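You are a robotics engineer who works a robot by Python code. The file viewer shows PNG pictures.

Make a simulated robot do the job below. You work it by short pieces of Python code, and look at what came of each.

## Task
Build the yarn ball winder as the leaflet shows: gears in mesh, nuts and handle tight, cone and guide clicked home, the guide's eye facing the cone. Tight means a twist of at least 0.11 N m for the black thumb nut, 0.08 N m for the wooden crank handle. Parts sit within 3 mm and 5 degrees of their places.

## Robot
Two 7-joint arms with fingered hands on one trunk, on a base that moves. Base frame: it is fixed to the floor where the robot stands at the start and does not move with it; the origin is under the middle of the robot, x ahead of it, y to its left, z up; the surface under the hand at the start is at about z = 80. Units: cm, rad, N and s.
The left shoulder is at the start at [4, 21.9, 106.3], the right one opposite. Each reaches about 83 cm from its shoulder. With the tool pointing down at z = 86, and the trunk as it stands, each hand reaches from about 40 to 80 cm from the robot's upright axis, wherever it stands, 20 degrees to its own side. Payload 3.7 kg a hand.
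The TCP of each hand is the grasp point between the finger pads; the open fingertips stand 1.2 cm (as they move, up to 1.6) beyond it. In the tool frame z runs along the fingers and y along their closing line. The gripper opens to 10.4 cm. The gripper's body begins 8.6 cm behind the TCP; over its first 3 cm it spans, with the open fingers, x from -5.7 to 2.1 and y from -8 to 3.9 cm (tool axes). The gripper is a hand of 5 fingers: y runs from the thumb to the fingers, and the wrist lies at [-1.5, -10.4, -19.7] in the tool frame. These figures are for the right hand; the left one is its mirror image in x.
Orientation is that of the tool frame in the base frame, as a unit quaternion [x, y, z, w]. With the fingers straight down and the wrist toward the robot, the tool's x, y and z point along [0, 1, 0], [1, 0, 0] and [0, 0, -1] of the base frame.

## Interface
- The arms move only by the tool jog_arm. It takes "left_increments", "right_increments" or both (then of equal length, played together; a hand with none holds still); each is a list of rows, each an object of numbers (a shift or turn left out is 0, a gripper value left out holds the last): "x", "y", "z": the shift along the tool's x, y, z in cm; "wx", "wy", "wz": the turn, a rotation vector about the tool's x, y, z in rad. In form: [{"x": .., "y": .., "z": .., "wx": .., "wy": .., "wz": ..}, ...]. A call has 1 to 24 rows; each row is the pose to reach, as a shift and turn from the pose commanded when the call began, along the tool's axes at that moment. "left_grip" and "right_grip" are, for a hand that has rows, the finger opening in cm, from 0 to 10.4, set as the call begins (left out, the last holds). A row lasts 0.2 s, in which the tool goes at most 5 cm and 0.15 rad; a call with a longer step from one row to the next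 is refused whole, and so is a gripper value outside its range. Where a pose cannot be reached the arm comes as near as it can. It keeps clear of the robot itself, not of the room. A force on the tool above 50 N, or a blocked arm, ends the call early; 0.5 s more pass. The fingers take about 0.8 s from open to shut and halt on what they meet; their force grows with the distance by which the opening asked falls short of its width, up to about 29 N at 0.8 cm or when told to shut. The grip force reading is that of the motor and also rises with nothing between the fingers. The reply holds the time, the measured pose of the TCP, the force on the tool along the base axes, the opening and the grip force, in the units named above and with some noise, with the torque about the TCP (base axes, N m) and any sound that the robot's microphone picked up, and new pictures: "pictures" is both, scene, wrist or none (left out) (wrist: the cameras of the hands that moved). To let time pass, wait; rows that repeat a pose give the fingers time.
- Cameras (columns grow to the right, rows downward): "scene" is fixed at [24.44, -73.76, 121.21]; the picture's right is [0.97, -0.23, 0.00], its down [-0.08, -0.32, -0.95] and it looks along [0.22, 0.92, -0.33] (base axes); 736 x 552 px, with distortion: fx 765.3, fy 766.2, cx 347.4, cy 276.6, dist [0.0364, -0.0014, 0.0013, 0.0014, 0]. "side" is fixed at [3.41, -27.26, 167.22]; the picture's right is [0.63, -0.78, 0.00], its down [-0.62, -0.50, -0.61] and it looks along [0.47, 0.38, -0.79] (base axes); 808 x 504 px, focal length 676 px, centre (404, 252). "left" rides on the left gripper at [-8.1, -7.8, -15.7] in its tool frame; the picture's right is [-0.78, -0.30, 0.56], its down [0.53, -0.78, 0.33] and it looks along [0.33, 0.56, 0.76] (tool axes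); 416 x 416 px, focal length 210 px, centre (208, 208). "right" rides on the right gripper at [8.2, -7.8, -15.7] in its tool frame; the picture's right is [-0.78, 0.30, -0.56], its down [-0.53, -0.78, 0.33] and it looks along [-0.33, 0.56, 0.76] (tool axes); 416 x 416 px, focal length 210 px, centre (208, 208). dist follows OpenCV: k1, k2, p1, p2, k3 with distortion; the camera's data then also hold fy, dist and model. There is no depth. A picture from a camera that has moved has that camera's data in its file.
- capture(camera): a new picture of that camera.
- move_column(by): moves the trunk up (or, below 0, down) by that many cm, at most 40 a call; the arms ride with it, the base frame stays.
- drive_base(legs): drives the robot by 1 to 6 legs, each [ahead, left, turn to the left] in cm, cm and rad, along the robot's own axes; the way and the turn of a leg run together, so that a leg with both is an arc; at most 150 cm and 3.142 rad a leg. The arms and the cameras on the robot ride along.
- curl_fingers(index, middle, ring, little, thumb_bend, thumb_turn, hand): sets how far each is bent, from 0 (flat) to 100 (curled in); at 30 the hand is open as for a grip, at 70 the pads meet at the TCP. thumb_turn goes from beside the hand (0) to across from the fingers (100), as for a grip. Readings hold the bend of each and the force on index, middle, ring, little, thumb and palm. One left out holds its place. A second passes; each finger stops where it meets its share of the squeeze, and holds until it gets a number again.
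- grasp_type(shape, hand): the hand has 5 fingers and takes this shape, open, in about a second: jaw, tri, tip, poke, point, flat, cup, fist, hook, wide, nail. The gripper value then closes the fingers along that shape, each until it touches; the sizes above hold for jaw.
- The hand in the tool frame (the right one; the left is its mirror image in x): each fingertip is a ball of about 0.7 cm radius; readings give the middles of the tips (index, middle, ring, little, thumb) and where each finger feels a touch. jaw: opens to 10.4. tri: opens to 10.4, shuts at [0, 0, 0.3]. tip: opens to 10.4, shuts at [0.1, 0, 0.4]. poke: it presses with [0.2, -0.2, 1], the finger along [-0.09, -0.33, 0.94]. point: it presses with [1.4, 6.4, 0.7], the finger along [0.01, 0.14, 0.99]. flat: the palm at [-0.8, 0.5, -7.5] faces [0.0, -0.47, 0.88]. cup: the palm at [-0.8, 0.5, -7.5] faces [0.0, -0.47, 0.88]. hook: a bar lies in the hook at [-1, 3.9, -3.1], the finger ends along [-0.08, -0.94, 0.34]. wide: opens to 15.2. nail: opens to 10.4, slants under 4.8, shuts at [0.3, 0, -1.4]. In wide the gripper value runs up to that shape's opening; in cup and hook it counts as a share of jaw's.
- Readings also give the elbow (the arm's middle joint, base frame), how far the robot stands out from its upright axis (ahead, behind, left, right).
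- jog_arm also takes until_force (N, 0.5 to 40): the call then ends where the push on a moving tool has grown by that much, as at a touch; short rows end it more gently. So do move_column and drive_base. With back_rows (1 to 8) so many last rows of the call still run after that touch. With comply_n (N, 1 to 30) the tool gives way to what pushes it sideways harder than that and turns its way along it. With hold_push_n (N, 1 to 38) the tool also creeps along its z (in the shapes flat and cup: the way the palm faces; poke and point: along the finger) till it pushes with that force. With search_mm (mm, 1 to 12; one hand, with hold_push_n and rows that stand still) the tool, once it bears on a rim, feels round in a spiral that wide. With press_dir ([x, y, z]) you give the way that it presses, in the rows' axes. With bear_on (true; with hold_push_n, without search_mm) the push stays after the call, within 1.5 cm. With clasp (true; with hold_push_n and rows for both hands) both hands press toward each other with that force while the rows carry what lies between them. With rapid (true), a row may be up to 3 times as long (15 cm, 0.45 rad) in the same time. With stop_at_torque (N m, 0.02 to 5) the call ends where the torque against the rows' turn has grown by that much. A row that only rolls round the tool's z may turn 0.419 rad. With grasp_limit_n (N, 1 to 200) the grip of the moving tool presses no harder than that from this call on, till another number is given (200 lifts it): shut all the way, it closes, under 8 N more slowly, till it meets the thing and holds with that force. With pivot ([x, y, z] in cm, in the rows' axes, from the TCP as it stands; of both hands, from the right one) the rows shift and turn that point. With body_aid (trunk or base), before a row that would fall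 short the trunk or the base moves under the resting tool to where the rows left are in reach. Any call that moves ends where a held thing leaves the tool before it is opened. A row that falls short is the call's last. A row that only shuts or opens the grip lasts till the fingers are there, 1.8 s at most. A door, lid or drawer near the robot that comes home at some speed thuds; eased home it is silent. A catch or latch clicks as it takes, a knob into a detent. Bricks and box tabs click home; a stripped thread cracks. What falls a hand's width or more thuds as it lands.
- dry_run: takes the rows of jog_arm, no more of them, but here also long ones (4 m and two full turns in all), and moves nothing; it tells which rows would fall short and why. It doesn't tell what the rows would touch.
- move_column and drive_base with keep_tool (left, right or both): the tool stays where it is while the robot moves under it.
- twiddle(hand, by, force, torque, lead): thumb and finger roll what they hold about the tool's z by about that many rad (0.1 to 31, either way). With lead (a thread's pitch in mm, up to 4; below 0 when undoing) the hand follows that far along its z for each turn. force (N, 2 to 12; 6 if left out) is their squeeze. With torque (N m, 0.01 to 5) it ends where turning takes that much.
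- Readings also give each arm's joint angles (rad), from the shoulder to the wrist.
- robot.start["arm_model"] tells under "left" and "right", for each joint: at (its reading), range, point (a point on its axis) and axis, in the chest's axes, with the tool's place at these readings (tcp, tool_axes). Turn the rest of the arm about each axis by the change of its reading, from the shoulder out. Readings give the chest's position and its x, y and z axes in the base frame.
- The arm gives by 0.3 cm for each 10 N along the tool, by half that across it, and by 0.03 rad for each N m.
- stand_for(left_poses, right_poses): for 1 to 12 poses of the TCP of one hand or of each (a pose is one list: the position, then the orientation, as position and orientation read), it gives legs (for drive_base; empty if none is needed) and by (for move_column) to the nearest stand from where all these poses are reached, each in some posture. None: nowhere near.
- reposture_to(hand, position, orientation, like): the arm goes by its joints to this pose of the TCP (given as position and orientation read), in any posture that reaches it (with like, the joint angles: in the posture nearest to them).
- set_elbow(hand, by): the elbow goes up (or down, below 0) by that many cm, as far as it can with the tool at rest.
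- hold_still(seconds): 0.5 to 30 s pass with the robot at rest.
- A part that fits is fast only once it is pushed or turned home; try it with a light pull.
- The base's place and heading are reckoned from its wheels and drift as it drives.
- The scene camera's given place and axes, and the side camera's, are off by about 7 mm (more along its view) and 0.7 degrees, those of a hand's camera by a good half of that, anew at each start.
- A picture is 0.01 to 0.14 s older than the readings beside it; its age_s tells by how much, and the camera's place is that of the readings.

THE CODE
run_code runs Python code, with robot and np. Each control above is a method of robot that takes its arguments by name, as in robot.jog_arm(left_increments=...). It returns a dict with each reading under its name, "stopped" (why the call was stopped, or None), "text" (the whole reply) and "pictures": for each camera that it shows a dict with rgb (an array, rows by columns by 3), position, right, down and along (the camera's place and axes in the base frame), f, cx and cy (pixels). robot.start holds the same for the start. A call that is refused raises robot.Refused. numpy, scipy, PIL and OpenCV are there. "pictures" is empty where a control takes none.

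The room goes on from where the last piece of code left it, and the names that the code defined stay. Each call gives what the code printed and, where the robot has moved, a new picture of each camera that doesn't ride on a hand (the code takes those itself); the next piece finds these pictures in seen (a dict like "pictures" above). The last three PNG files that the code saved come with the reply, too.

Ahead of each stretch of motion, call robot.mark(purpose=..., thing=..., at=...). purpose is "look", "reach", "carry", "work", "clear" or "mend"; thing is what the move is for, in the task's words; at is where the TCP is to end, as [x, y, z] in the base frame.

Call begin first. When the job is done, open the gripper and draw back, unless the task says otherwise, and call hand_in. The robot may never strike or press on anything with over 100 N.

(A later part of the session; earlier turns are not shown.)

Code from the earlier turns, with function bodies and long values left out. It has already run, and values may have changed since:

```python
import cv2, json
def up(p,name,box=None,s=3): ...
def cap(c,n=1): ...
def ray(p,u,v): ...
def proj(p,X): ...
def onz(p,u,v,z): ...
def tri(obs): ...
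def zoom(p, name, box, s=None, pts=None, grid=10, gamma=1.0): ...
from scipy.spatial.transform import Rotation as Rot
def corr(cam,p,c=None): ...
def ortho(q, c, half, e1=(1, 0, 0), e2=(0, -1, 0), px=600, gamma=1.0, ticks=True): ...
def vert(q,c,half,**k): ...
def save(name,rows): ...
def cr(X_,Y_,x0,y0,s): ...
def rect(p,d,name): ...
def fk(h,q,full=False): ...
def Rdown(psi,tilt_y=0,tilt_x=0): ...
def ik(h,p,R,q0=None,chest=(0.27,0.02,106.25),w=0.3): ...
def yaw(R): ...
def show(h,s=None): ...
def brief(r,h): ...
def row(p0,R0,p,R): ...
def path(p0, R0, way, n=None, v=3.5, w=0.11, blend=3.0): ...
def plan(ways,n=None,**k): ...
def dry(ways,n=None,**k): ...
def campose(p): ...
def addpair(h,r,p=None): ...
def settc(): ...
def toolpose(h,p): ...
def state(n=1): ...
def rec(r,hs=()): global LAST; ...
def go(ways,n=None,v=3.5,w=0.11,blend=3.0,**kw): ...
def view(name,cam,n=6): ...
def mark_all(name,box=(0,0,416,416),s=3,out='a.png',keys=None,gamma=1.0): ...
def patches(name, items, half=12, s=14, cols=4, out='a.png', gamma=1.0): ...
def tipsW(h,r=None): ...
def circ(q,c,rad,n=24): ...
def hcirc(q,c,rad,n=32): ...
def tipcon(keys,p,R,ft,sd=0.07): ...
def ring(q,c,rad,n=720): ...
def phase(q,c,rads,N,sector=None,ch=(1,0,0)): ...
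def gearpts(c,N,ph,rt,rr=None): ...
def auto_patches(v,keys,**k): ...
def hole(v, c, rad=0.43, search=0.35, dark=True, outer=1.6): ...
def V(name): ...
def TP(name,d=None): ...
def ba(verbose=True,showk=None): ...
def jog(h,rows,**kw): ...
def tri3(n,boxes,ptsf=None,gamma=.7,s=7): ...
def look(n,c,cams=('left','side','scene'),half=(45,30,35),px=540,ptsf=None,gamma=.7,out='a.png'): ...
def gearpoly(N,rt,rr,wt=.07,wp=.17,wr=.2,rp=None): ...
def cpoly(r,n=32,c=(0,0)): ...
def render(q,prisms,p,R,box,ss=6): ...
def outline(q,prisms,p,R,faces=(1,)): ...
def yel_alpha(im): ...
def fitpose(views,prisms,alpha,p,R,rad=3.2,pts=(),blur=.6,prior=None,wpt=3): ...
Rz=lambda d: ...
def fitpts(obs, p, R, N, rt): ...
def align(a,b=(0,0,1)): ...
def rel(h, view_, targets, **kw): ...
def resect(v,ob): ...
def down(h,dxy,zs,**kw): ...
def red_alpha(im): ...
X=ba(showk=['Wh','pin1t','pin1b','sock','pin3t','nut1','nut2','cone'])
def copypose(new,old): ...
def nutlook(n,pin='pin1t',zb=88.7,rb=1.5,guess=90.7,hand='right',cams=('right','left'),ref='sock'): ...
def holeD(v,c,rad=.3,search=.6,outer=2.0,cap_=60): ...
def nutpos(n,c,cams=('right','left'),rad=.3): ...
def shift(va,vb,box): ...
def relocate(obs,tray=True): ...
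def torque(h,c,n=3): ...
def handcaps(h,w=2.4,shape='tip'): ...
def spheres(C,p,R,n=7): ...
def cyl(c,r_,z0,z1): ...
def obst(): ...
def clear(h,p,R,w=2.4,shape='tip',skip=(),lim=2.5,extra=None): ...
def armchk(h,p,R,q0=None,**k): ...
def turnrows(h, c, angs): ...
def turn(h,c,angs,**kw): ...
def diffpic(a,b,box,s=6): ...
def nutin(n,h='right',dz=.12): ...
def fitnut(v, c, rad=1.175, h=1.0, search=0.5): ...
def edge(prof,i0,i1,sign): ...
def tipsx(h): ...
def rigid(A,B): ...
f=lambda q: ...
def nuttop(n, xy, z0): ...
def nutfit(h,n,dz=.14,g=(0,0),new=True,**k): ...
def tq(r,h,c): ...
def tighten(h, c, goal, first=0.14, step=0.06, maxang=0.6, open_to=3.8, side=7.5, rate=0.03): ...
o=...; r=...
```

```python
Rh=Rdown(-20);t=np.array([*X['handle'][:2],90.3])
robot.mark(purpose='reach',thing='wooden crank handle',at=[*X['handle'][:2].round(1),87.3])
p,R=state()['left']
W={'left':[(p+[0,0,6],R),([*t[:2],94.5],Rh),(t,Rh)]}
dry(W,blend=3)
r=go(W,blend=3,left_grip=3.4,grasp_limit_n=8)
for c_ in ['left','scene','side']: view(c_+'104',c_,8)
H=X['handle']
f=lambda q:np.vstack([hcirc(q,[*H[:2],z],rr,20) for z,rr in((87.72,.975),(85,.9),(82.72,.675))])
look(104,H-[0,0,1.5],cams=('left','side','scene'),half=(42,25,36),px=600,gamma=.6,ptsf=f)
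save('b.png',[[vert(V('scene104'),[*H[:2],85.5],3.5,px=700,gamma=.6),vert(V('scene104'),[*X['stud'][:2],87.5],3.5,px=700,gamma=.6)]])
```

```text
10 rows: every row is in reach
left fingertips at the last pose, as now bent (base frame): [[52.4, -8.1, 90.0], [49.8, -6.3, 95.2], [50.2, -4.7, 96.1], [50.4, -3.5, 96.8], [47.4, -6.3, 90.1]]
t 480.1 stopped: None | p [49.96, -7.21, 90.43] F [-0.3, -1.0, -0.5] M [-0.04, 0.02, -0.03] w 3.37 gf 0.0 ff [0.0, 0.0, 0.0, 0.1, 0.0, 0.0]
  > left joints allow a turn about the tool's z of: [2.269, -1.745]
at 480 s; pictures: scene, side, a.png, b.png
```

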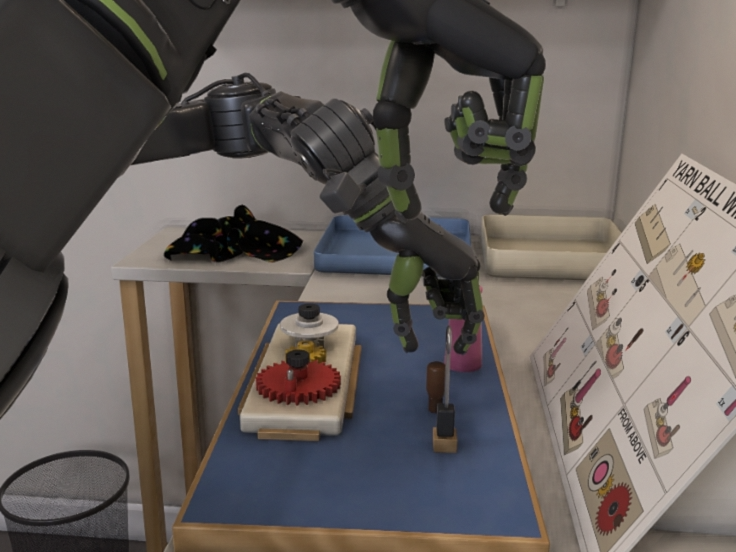

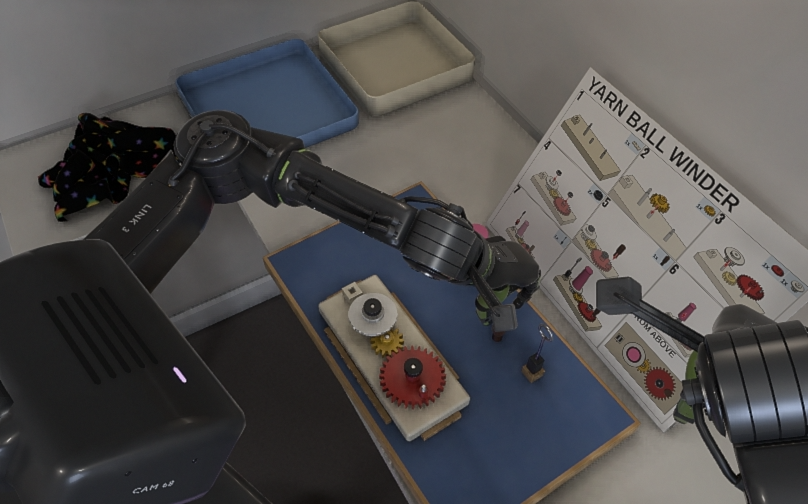

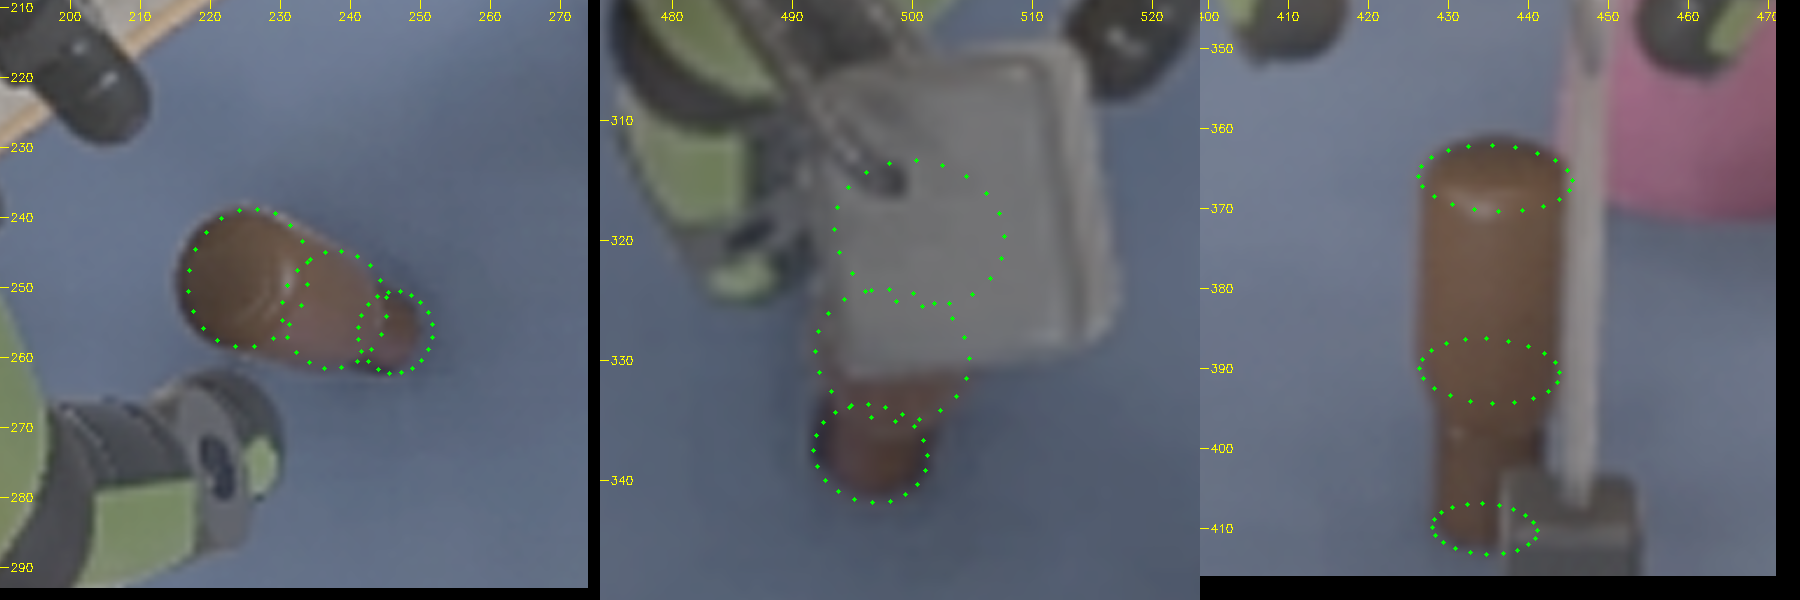

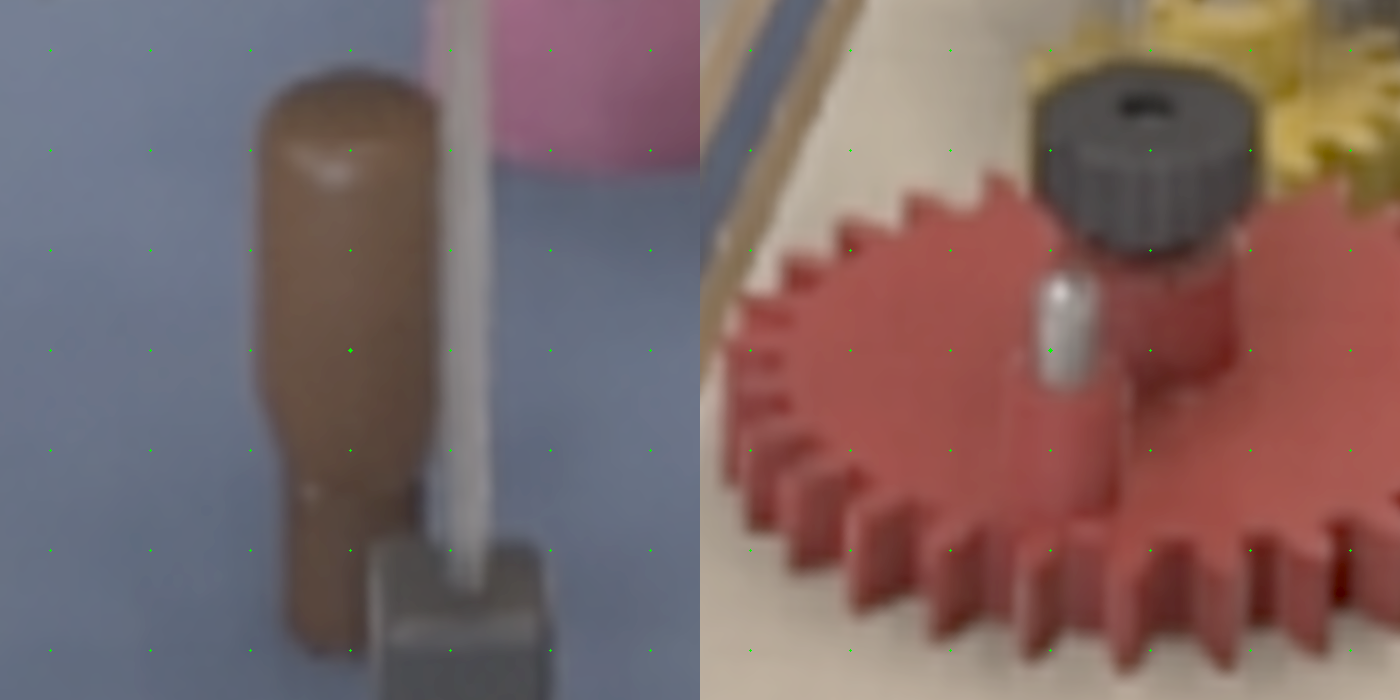

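```python
from scipy.ndimage import map_coordinates
def silh(q,c,prof,n=60):
    # outline points and outward normals (pixels) of an upright solid of revolution; prof = [(z,r)], c = xy
    from scipy.spatial import ConvexHull
    t=np.linspace(0,2*np.pi,n,endpoint=False)
    P=np.vstack([proj(q,np.c_[c[0]+r_*np.cos(t),c[1]+r_*np.sin(t),0*t+z]) for z,r_ in prof]);Hh=P[ConvexHull(P).vertices]
    L=np.r_[0,np.cumsum(np.linalg.norm(np.roll(Hh,-1,0)-Hh,axis=1))];s=np.linspace(0,L[-1],90,endpoint=False);Hc=np.vstack([Hh,Hh[:1]])
    S=np.c_[np.interp(s,L,Hc[:,0]),np.interp(s,L,Hc[:,1])];T=np.roll(S,-1,0)-np.roll(S,1,0);T/=np.linalg.norm(T,axis=1)[:,None];return S,np.c_[T[:,1],-T[:,0]]
def fitsil(v,c,prof,ch=(1,0,-1),search=.4,clip=25,step=.025):
    q=V(v);g=cv2.GaussianBlur(q['rgb'].astype(np.float32)@np.array(ch,np.float32),(0,0),.6)
    S,Nn=silh(q,c,prof);zc=np.mean([z for z,_ in prof]);u0=proj(q,[c[0],c[1],zc]);J=np.array([proj(q,[c[0]+1e-2,c[1],zc])-u0,proj(q,[c[0],c[1]+1e-2,zc])-u0]).T/1e-2
    G=np.arange(-search,search+1e-3,step);best=(-1e9,)
    for i in G:
        for j in G:
            P=S+J@[i,j];sc=np.clip(map_coordinates(g,(P-Nn*1.1).T[::-1],order=1)-map_coordinates(g,(P+Nn*1.1).T[::-1],order=1),-5,clip).mean()
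            if sc>best[0]: best=(sc,i,j)
    return np.array([c[0]+best[1],c[1]+best[2]]),best[0]
HP=lambda zb:[(zb+5.3,.65),(zb+5.15,.87),(zb+4.9,.96),(zb+2.5,.96),(zb+1.6,.7),(zb+.05,.66)]
def hfit(n,zb=82.72,g=None,**k):
    v='left%d'%n;p,R=TP(v);c,s=fitsil(v,p[:2] if g is None else g,HP(zb),**k);o=R.T@(np.array([*c,p[2]])-p);print(v,'handle',c.round(2),'in tool',o.round(2),'score %.1f'%s,'p',p.round(2));return c,o
c,o=hfit(104)
d=o[:2]-[-.1,.05];dz=TP('left104')[0][2]-87.1
r=jog('left',[{'x':d[0]*.6,'y':d[1]*.6,'z':dz*.25},{'x':d[0],'y':d[1],'z':dz*.6},{'x':d[0],'y':d[1],'z':dz*.87},{'x':d[0],'y':d[1],'z':dz}])
for c_ in ['left','scene']: view(c_+'105',c_,8)
c,o=hfit(105)
look(105,H-[0,0,1.5],cams=('left','scene'),half=(42,36),px=760,gamma=.6,ptsf=lambda q:silh(q,c,HP(82.72))[0][::2])
```

```text
left104 handle [50.15 -6.96] in tool [0.03 0.09 0.  ] score 23.3 p [50.05 -6.96 90.33]
t 481.1 stopped: None | p [49.95, -7.02, 87.19] F [0.7, -0.2, 0.5] M [0.01, 0.01, 0.0] w 3.37 gf 0.0 ff [0.1, 0.0, 0.0, 0.0, 0.1, 0.0]
  > left joints allow a turn about the tool's z of: [2.269, -1.745]
left105 handle [50.22 -7.15] in tool [-0.09  0.11 -0.  ] score 21.8 p [50.14 -7.02 87.24]
at 481 s; pictures: scene, side, a.png
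```

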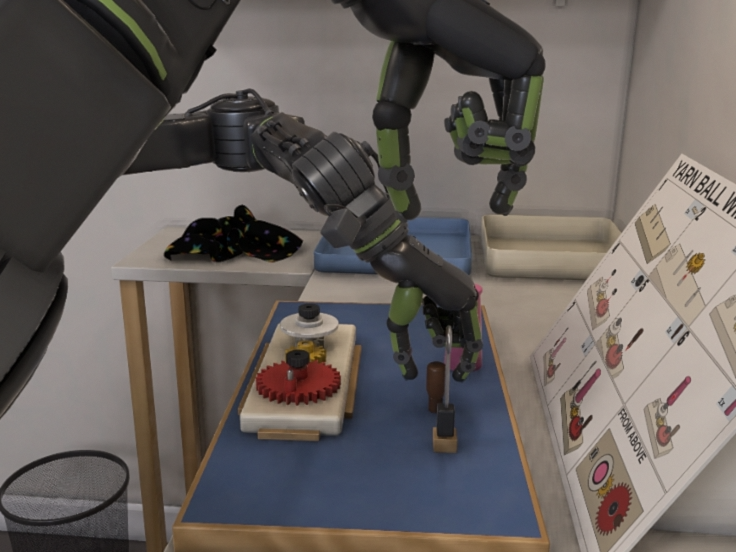

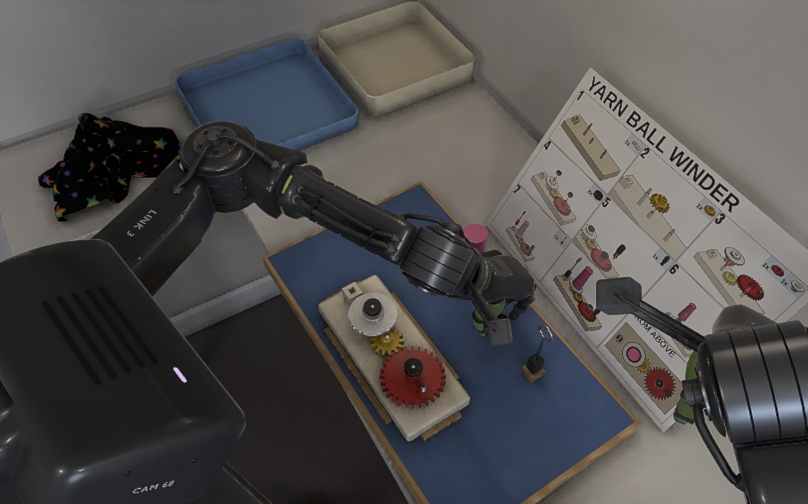

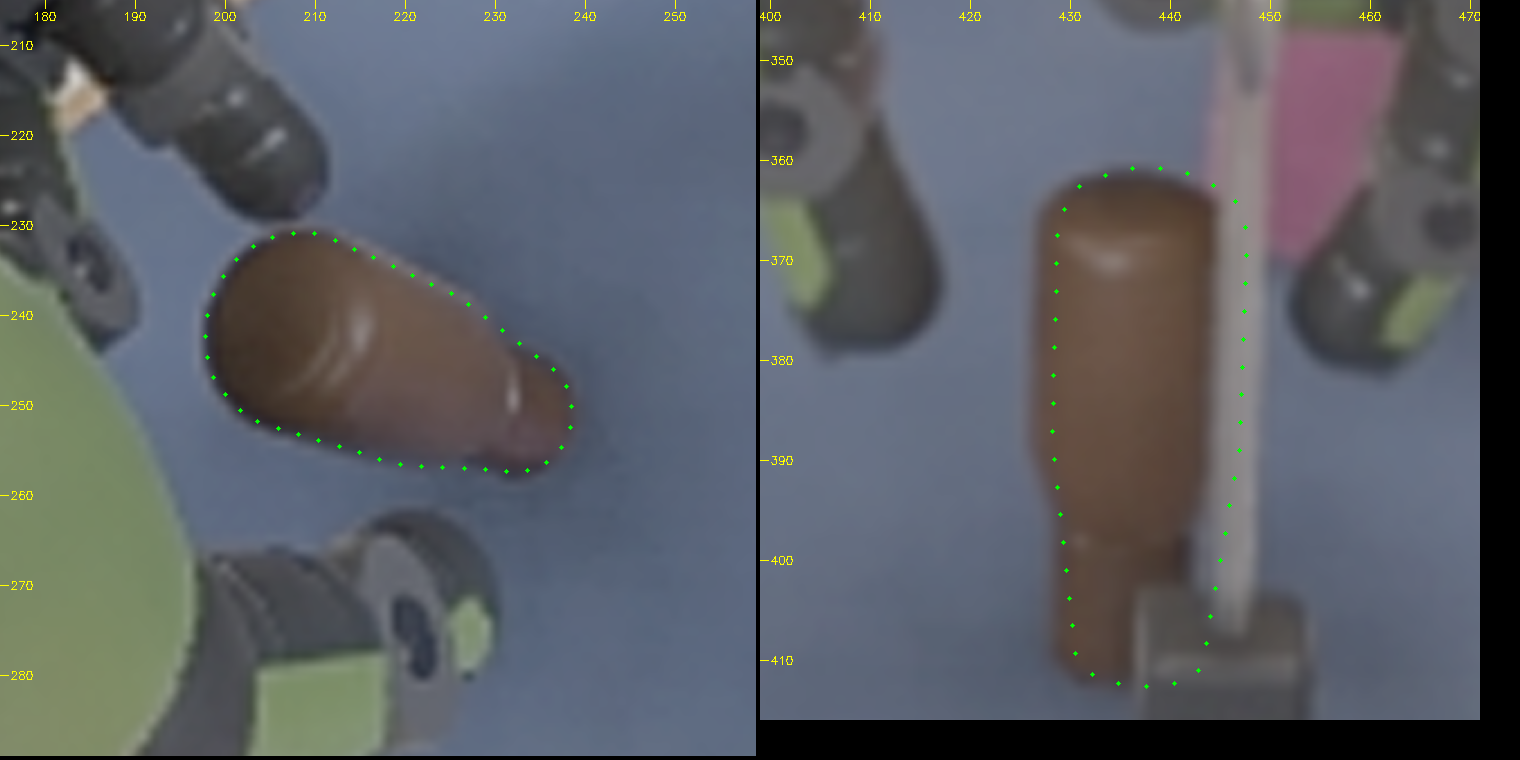

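```python
r=jog('left',[{'z':.05}]*5,left_grip=0,grasp_limit_n=8);print(r['left_fingertips'])
for c_ in ['left','scene']: view(c_+'106',c_,8)
c,o=hfit(106)
look(106,H-[0,0,1.5],cams=('left','scene'),half=(42,36),px=760,gamma=.6,ptsf=lambda q:silh(q,c if q['f']<300 else H[:2],HP(82.72))[0][::2])
```

```text
t 483.1 stopped: None | p [50.03, -7.11, 87.15] F [-0.5, -0.5, 0.4] M [0.01, -0.01, 0.02] w 1.57 gf 8.2 ff [7.2, 0.1, 0.0, 0.0, 7.3, 0.0]
  > left_touch: [[-0.13, 1.1, 0.39], -, -, -, [-0.21, -0.9, 0.33]]
  > left joints allow a turn about the tool's z of: [2.269, -1.745]
[[-0.04, 1.59, 0.38], [0.83, -0.36, -5.53], [2.5, -0.78, -6.25], [3.62, -0.62, -6.85], [0.04, -1.48, 0.25]]
left106 handle [50.15 -7.1 ] in tool [-0.03  0.06 -0.  ] score 17.1 p [50.1  -7.05 87.16]
at 483 s; pictures: scene, side, a.png
```

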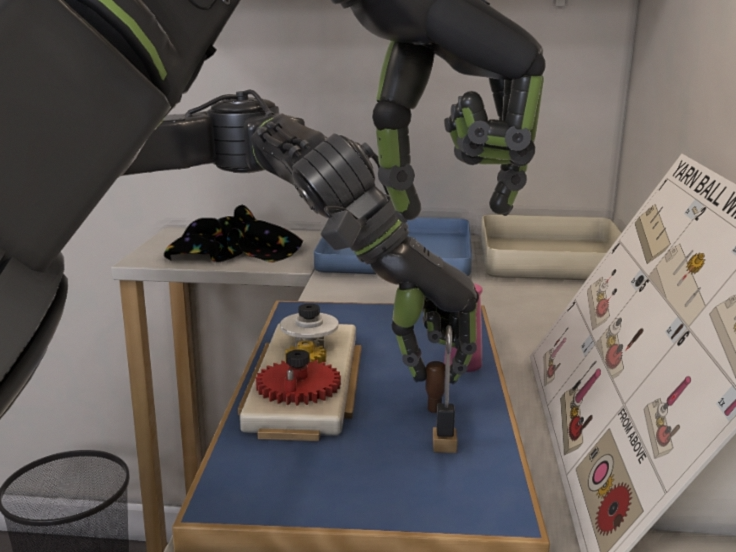

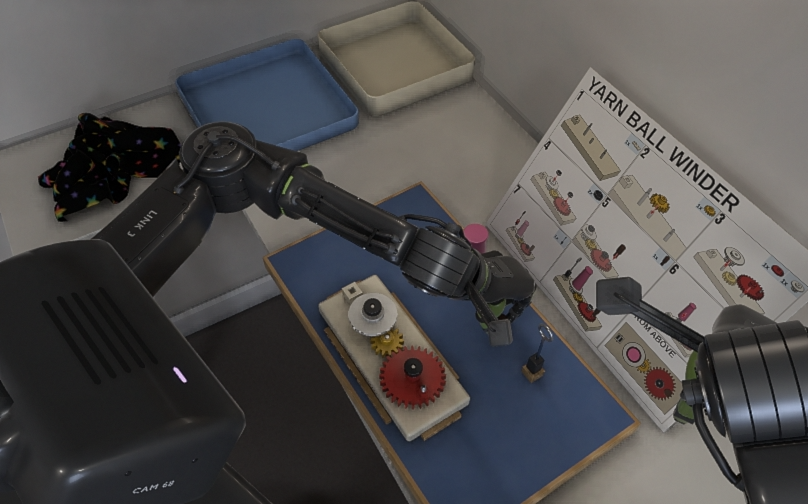

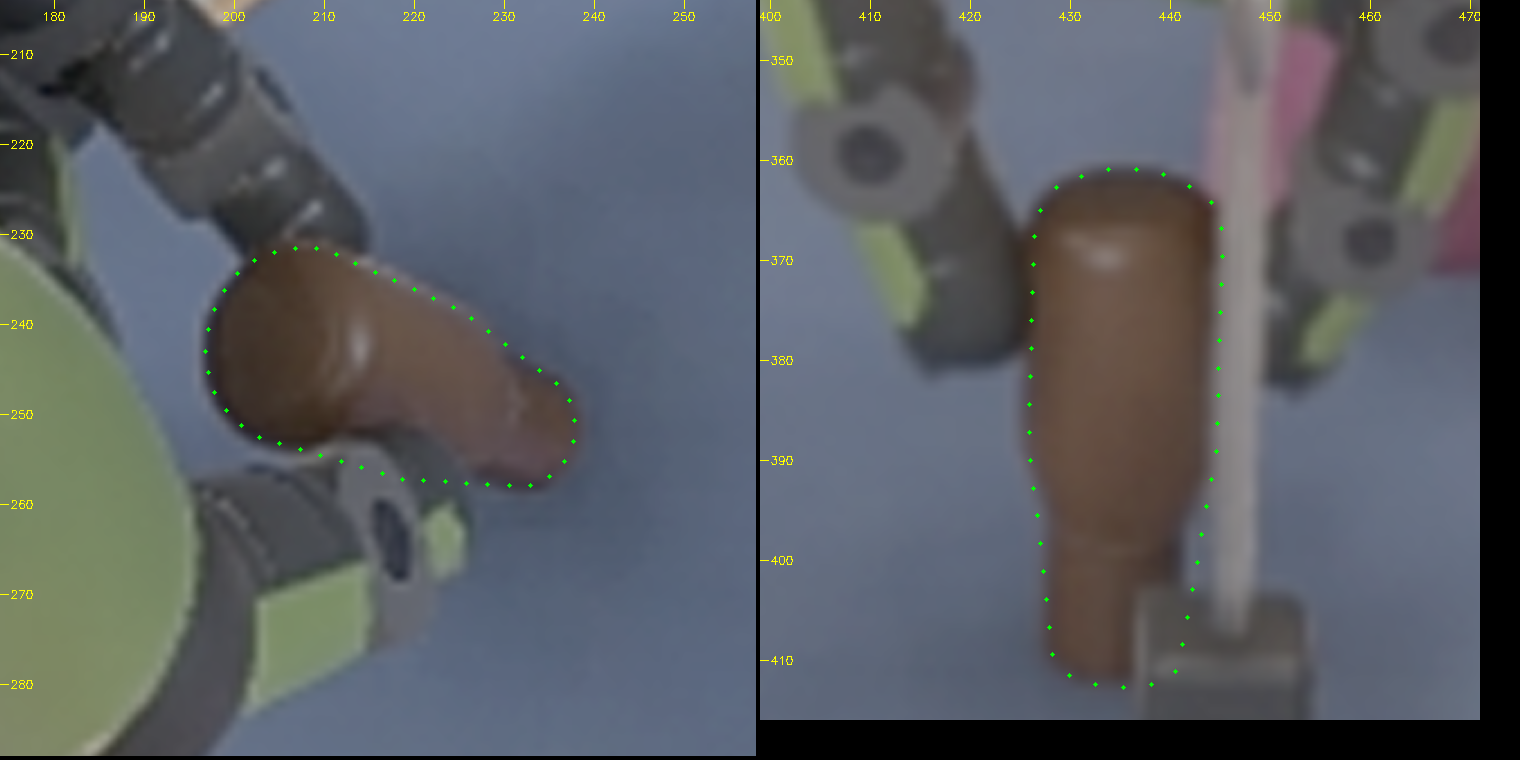

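```python
view('side106','side',8)
def bright(v,c,rad=3):
    q=V(v);u=proj(q,c);i,j=int(round(u[0])),int(round(u[1]));im=q['rgb'].astype(float).min(2)[j-rad:j+rad+1,i-rad:i+rad+1];w=np.clip(im-im.max()*.7,0,None);yy,xx=np.mgrid[-rad:rad+1,-rad:rad+1];return i+(w*xx).sum()/w.sum(),j+(w*yy).sum()/w.sum()
def colx(v,box):
    im=V(v)['rgb'].astype(float)[box[1]:box[3],box[0]:box[2]];f_=(im[...,1]+im[...,2]).mean(0);w=np.clip(f_-np.percentile(f_,25)-15,0,None);w=np.minimum(w,40);return box[0]+(w*np.arange(len(w))).sum()/w.sum()
print(bright('side63',X['stud']),bright('side106',X['stud']+[.15,0,0]),colx('scene63',(281,374,296,379)),colx('scene106',(282,374,297,379)))
s0,s1=np.array(bright('side63',X['stud'])),np.array(bright('side106',X['stud']+[.15,0,0]));du=colx('scene106',(282,374,297,379))-colx('scene63',(281,374,296,379))
J=np.array([[*(proj(V('side63'),X['stud']+e_)-proj(V('side63'),X['stud'])),(proj(V('scene63'),X['stud']+e_)-proj(V('scene63'),X['stud']))[0]] for e_ in np.eye(3)[:2]]).T
sh=np.linalg.lstsq(J,[*(s1-s0),du],rcond=None)[0];print(sh);ST=X['stud']+[*sh,0]
robot.mark(purpose='carry',thing='wooden crank handle',at=[*ST[:2].round(1),92.0])
p,R=state()['left'];t=np.array([*ST[:2],94.0])-Rh@np.array([-.05,.06,0])
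W={'left':[(p+[0,0,9],R),([*t[:2],96.5],Rh),(t,Rh)]}
r=go(W,blend=4,v=3.0);print(r['left_fingertips'])
for c_ in ['left','scene','side']: view(c_+'107',c_,8)
zb=TP('left107')[0][2]-4.44
look(107,ST+[0,0,2.5],cams=('left','side','scene'),half=(42,30,42),px=600,gamma=.6,ptsf=lambda q:np.vstack([silh(q,ST[:2],HP(zb))[0][::2],proj(q,ST)]))
```

```text
(np.float64(422.5156950672646), np.float64(387.12780269058294)) (np.float64(423.1954022988506), np.float64(388.82758620689657)) 287.9975688816856 289.3604960141718
[ 0.02 -0.23]
t 486.1 stopped: None | p [34.87, -5.31, 93.77] F [0.7, 0.4, 0.1] M [0.0, -0.03, 0.01] w 1.57 gf 8.4 ff [7.1, 0.1, 0.0, 0.0, 7.0, 0.0]
  > left_touch: [[-0.09, 1.12, 0.32], -, -, -, [-0.12, -1.01, 0.22]]
  > left joints allow a turn about the tool's z of: [4.189, -1.92]
[[-0.04, 1.59, 0.38], [0.8, -0.31, -5.83], [2.46, -0.35, -6.62], [3.66, -0.58, -7.01], [-0.09, -1.54, 0.34]]
at 486 s; pictures: scene, side, a.png
```

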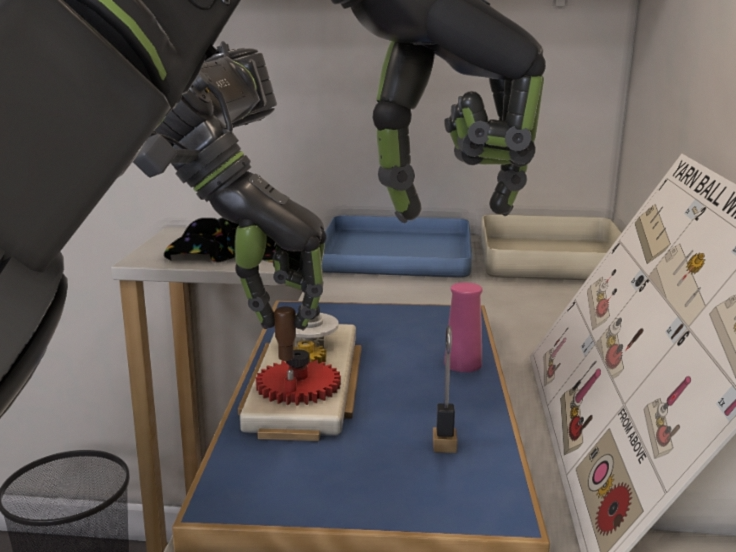

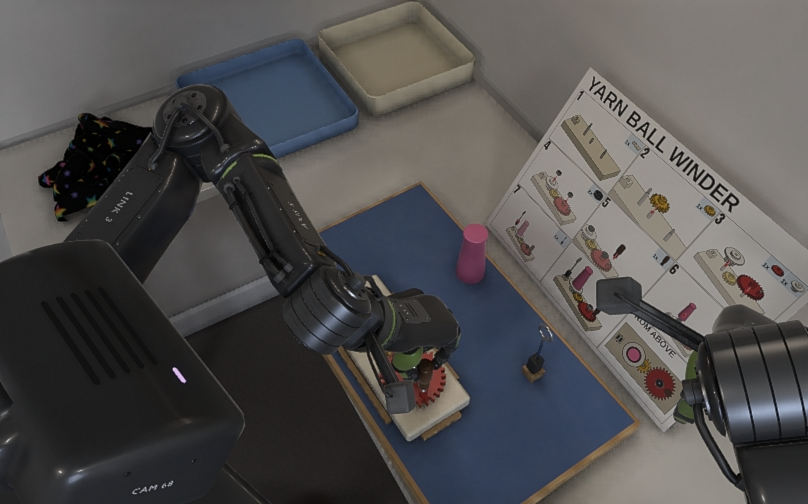

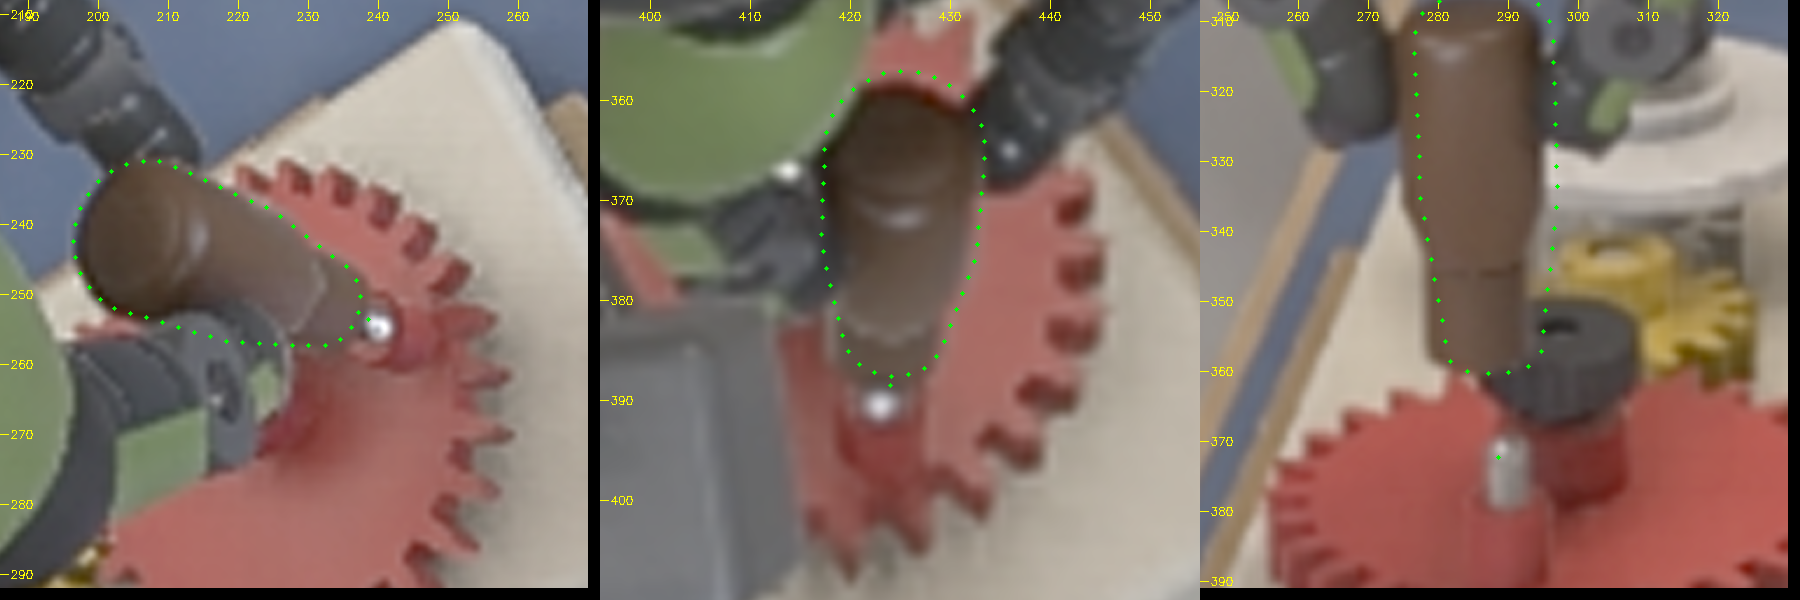

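```python
view('scene107','scene',16);view('side107','side',16);view('left107','left',16)
save('a.png',[[zoom(V('side106'),None,(400,355,440,405),14,gamma=.7),zoom(V('side107'),None,(404,355,444,405),14,gamma=.7),zoom(V('scene107'),None,(270,342,310,392),14,gamma=.7)]])
save('b.png',[[zoom(V('left107'),None,(194,226,254,270),15,gamma=.7),zoom(V('left103'),None,(194,212,254,256),15,gamma=.7)]])
```

```text
at 486 s; pictures: a.png, b.png
```

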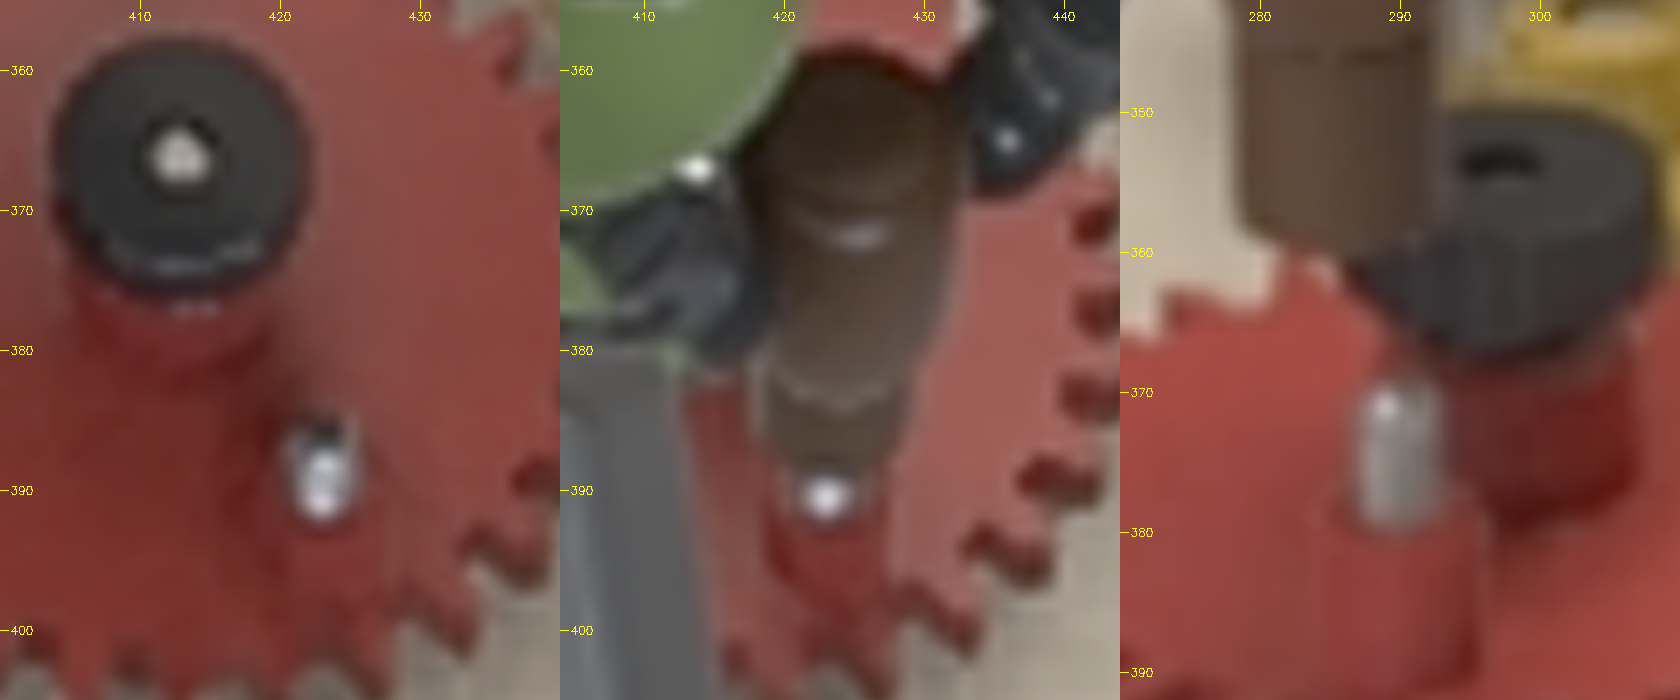

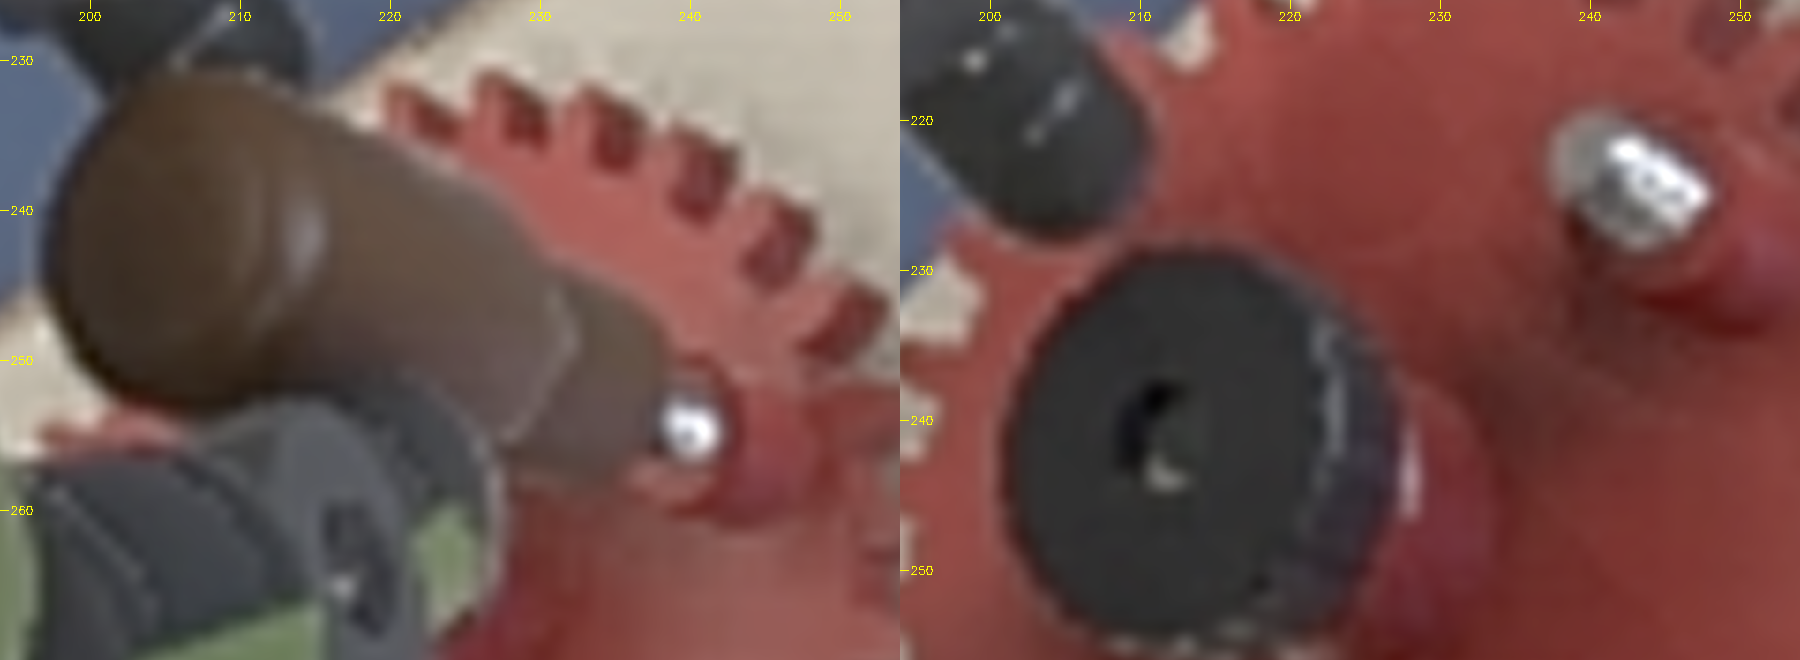

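```python
SB,e=tri([(V('side106'),422.9,389.8),(V('scene107'),290.15,378.8)]);print('stud base',SB,e)
X['studb']=SB;X['n2']=tri([(V('side106'),412.9,365.9),(V('scene107'),297.2,353.6)])[0];print('n2',X['n2'],np.linalg.norm((SB-X['n2'])[:2]))
resect('left107',dict(studb=(239.7,254.8)))
HB,e=tri([(V('side107'),423.4,384),(V('scene107'),285.4,357.5)]);print('handle bottom',HB,e)
HB3,e=tri([(V('side107'),423.4,384),(V('scene107'),285.4,357.5),(V('left107'),232.6,251)]);print('3 views',HB3,e)
p,R=TP('left107');print('from tool',p+R@[-.05,.06,4.44])
for v,ch in(('scene107',(-1,-1,-1)),('side107',(-1,0,0))): pass
def prof_axis(b,top):
    a=(top-b)/np.linalg.norm(top-b);e1=np.cross(a,[0,1,0]);e1/=np.linalg.norm(e1);e2=np.cross(a,e1);t=np.linspace(0,2*np.pi,28,endpoint=False)
    return np.vstack([b+a*z+r_*(np.cos(t)[:,None]*e1+np.sin(t)[:,None]*e2) for z,r_ in((0,.66),(1.45,.68),(4.9,.96))])
look(107,ST+[0,0,3.2],cams=('left','side','scene'),half=(30,21,42),px=600,gamma=.6,ptsf=lambda q:np.vstack([proj(q,prof_axis(HB3,HB3+[0,0,5])),hcirc(q,SB,.3,10),hcirc(q,SB,.6,16)]))
```

```text
stud base [35.21 -5.07 87.18] [0.03, 0.03]
n2 [36.47 -2.4  88.63] 2.952548450936963
left107 true-read [-0.05  0.05 -0.01] res [0.  0.1] tool [34.9  -5.21 94.04]
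handle bottom [34.81 -5.33 89.71] [0.02, 0.02]
3 views [34.84 -5.35 89.74] [0.02, 0.05, 0.06]
from tool [34.93 -5.26 89.6 ]
at 486 s; pictures: a.png
```

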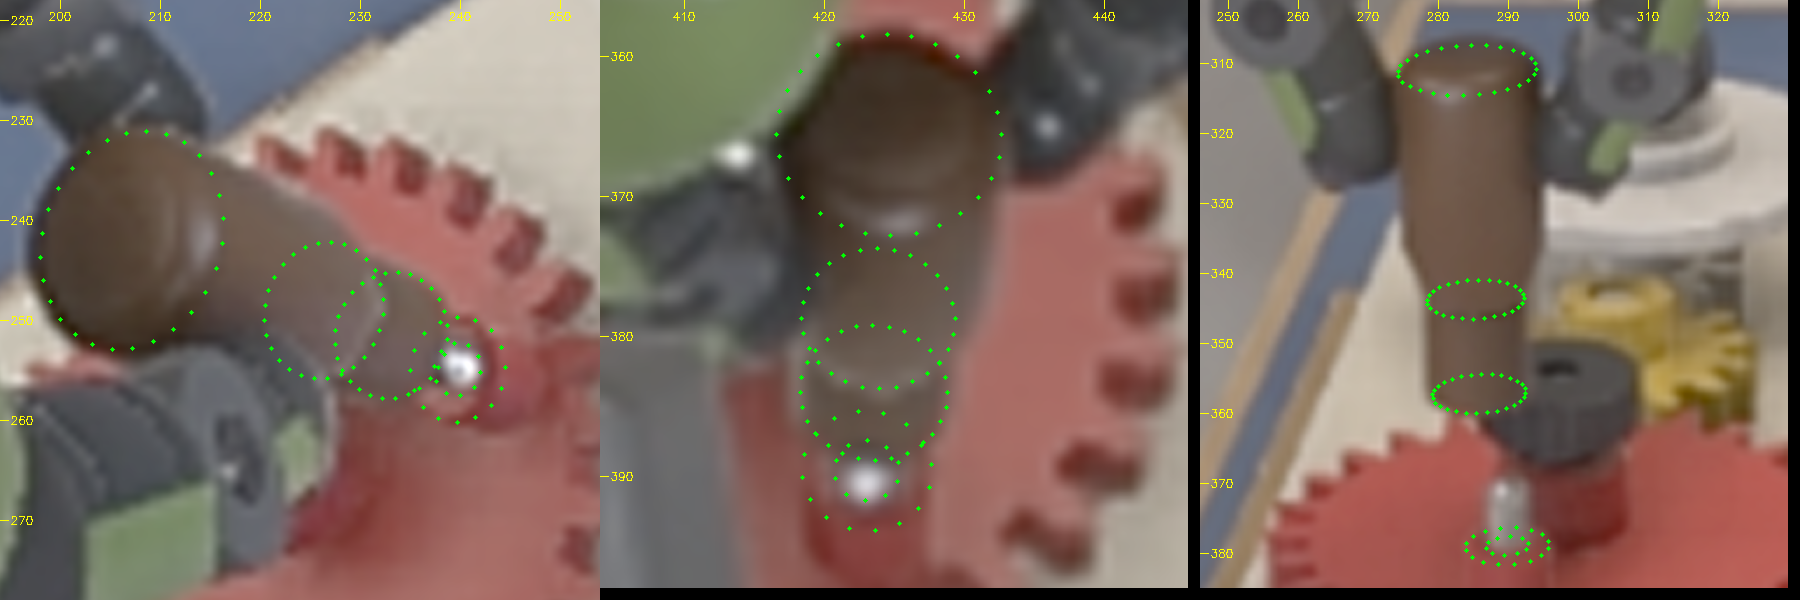

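```python
d=(SB-(HB+HB3)/2)*[1,1,0];p,R=TP('left107')
r=rel('left','left107',[(p+d*.6-[0,0,.35],R),(p+d-[0,0,.9],R),(p+d-[0,0,1.3],R)])
for c_ in ['left','scene','side']: view(c_+'108',c_,12)
g=np.array([*SB[:2],88.42])
look(108,SB+[0,0,2.5],cams=('left','side','scene'),half=(30,21,37),px=600,gamma=.6,ptsf=lambda q:np.vstack([proj(q,prof_axis(g,g+[0,0,5])),hcirc(q,SB,.6,16)]))
save('b.png',[[zoom(V('side108'),None,(404,358,444,408),14,gamma=.7),zoom(V('scene108'),None,(270,342,310,392),14,gamma=.7),zoom(V('left108'),None,(214,222,254,272),14,gamma=.7)]])
```

```text
t 486.9 stopped: None | p [35.44, -5.12, 92.85] F [0.2, -0.5, -1.1] M [-0.01, -0.03, -0.03] w 1.57 gf 8.1 ff [7.1, 0.0, 0.0, 0.0, 7.1, 0.0]
  > left_touch: [[-0.05, 1.16, 0.46], -, -, -, [-0.1, -0.99, 0.26]]
  > left joints allow a turn about the tool's z of: [4.189, -1.92]
at 487 s; pictures: scene, side, a.png, b.png
```

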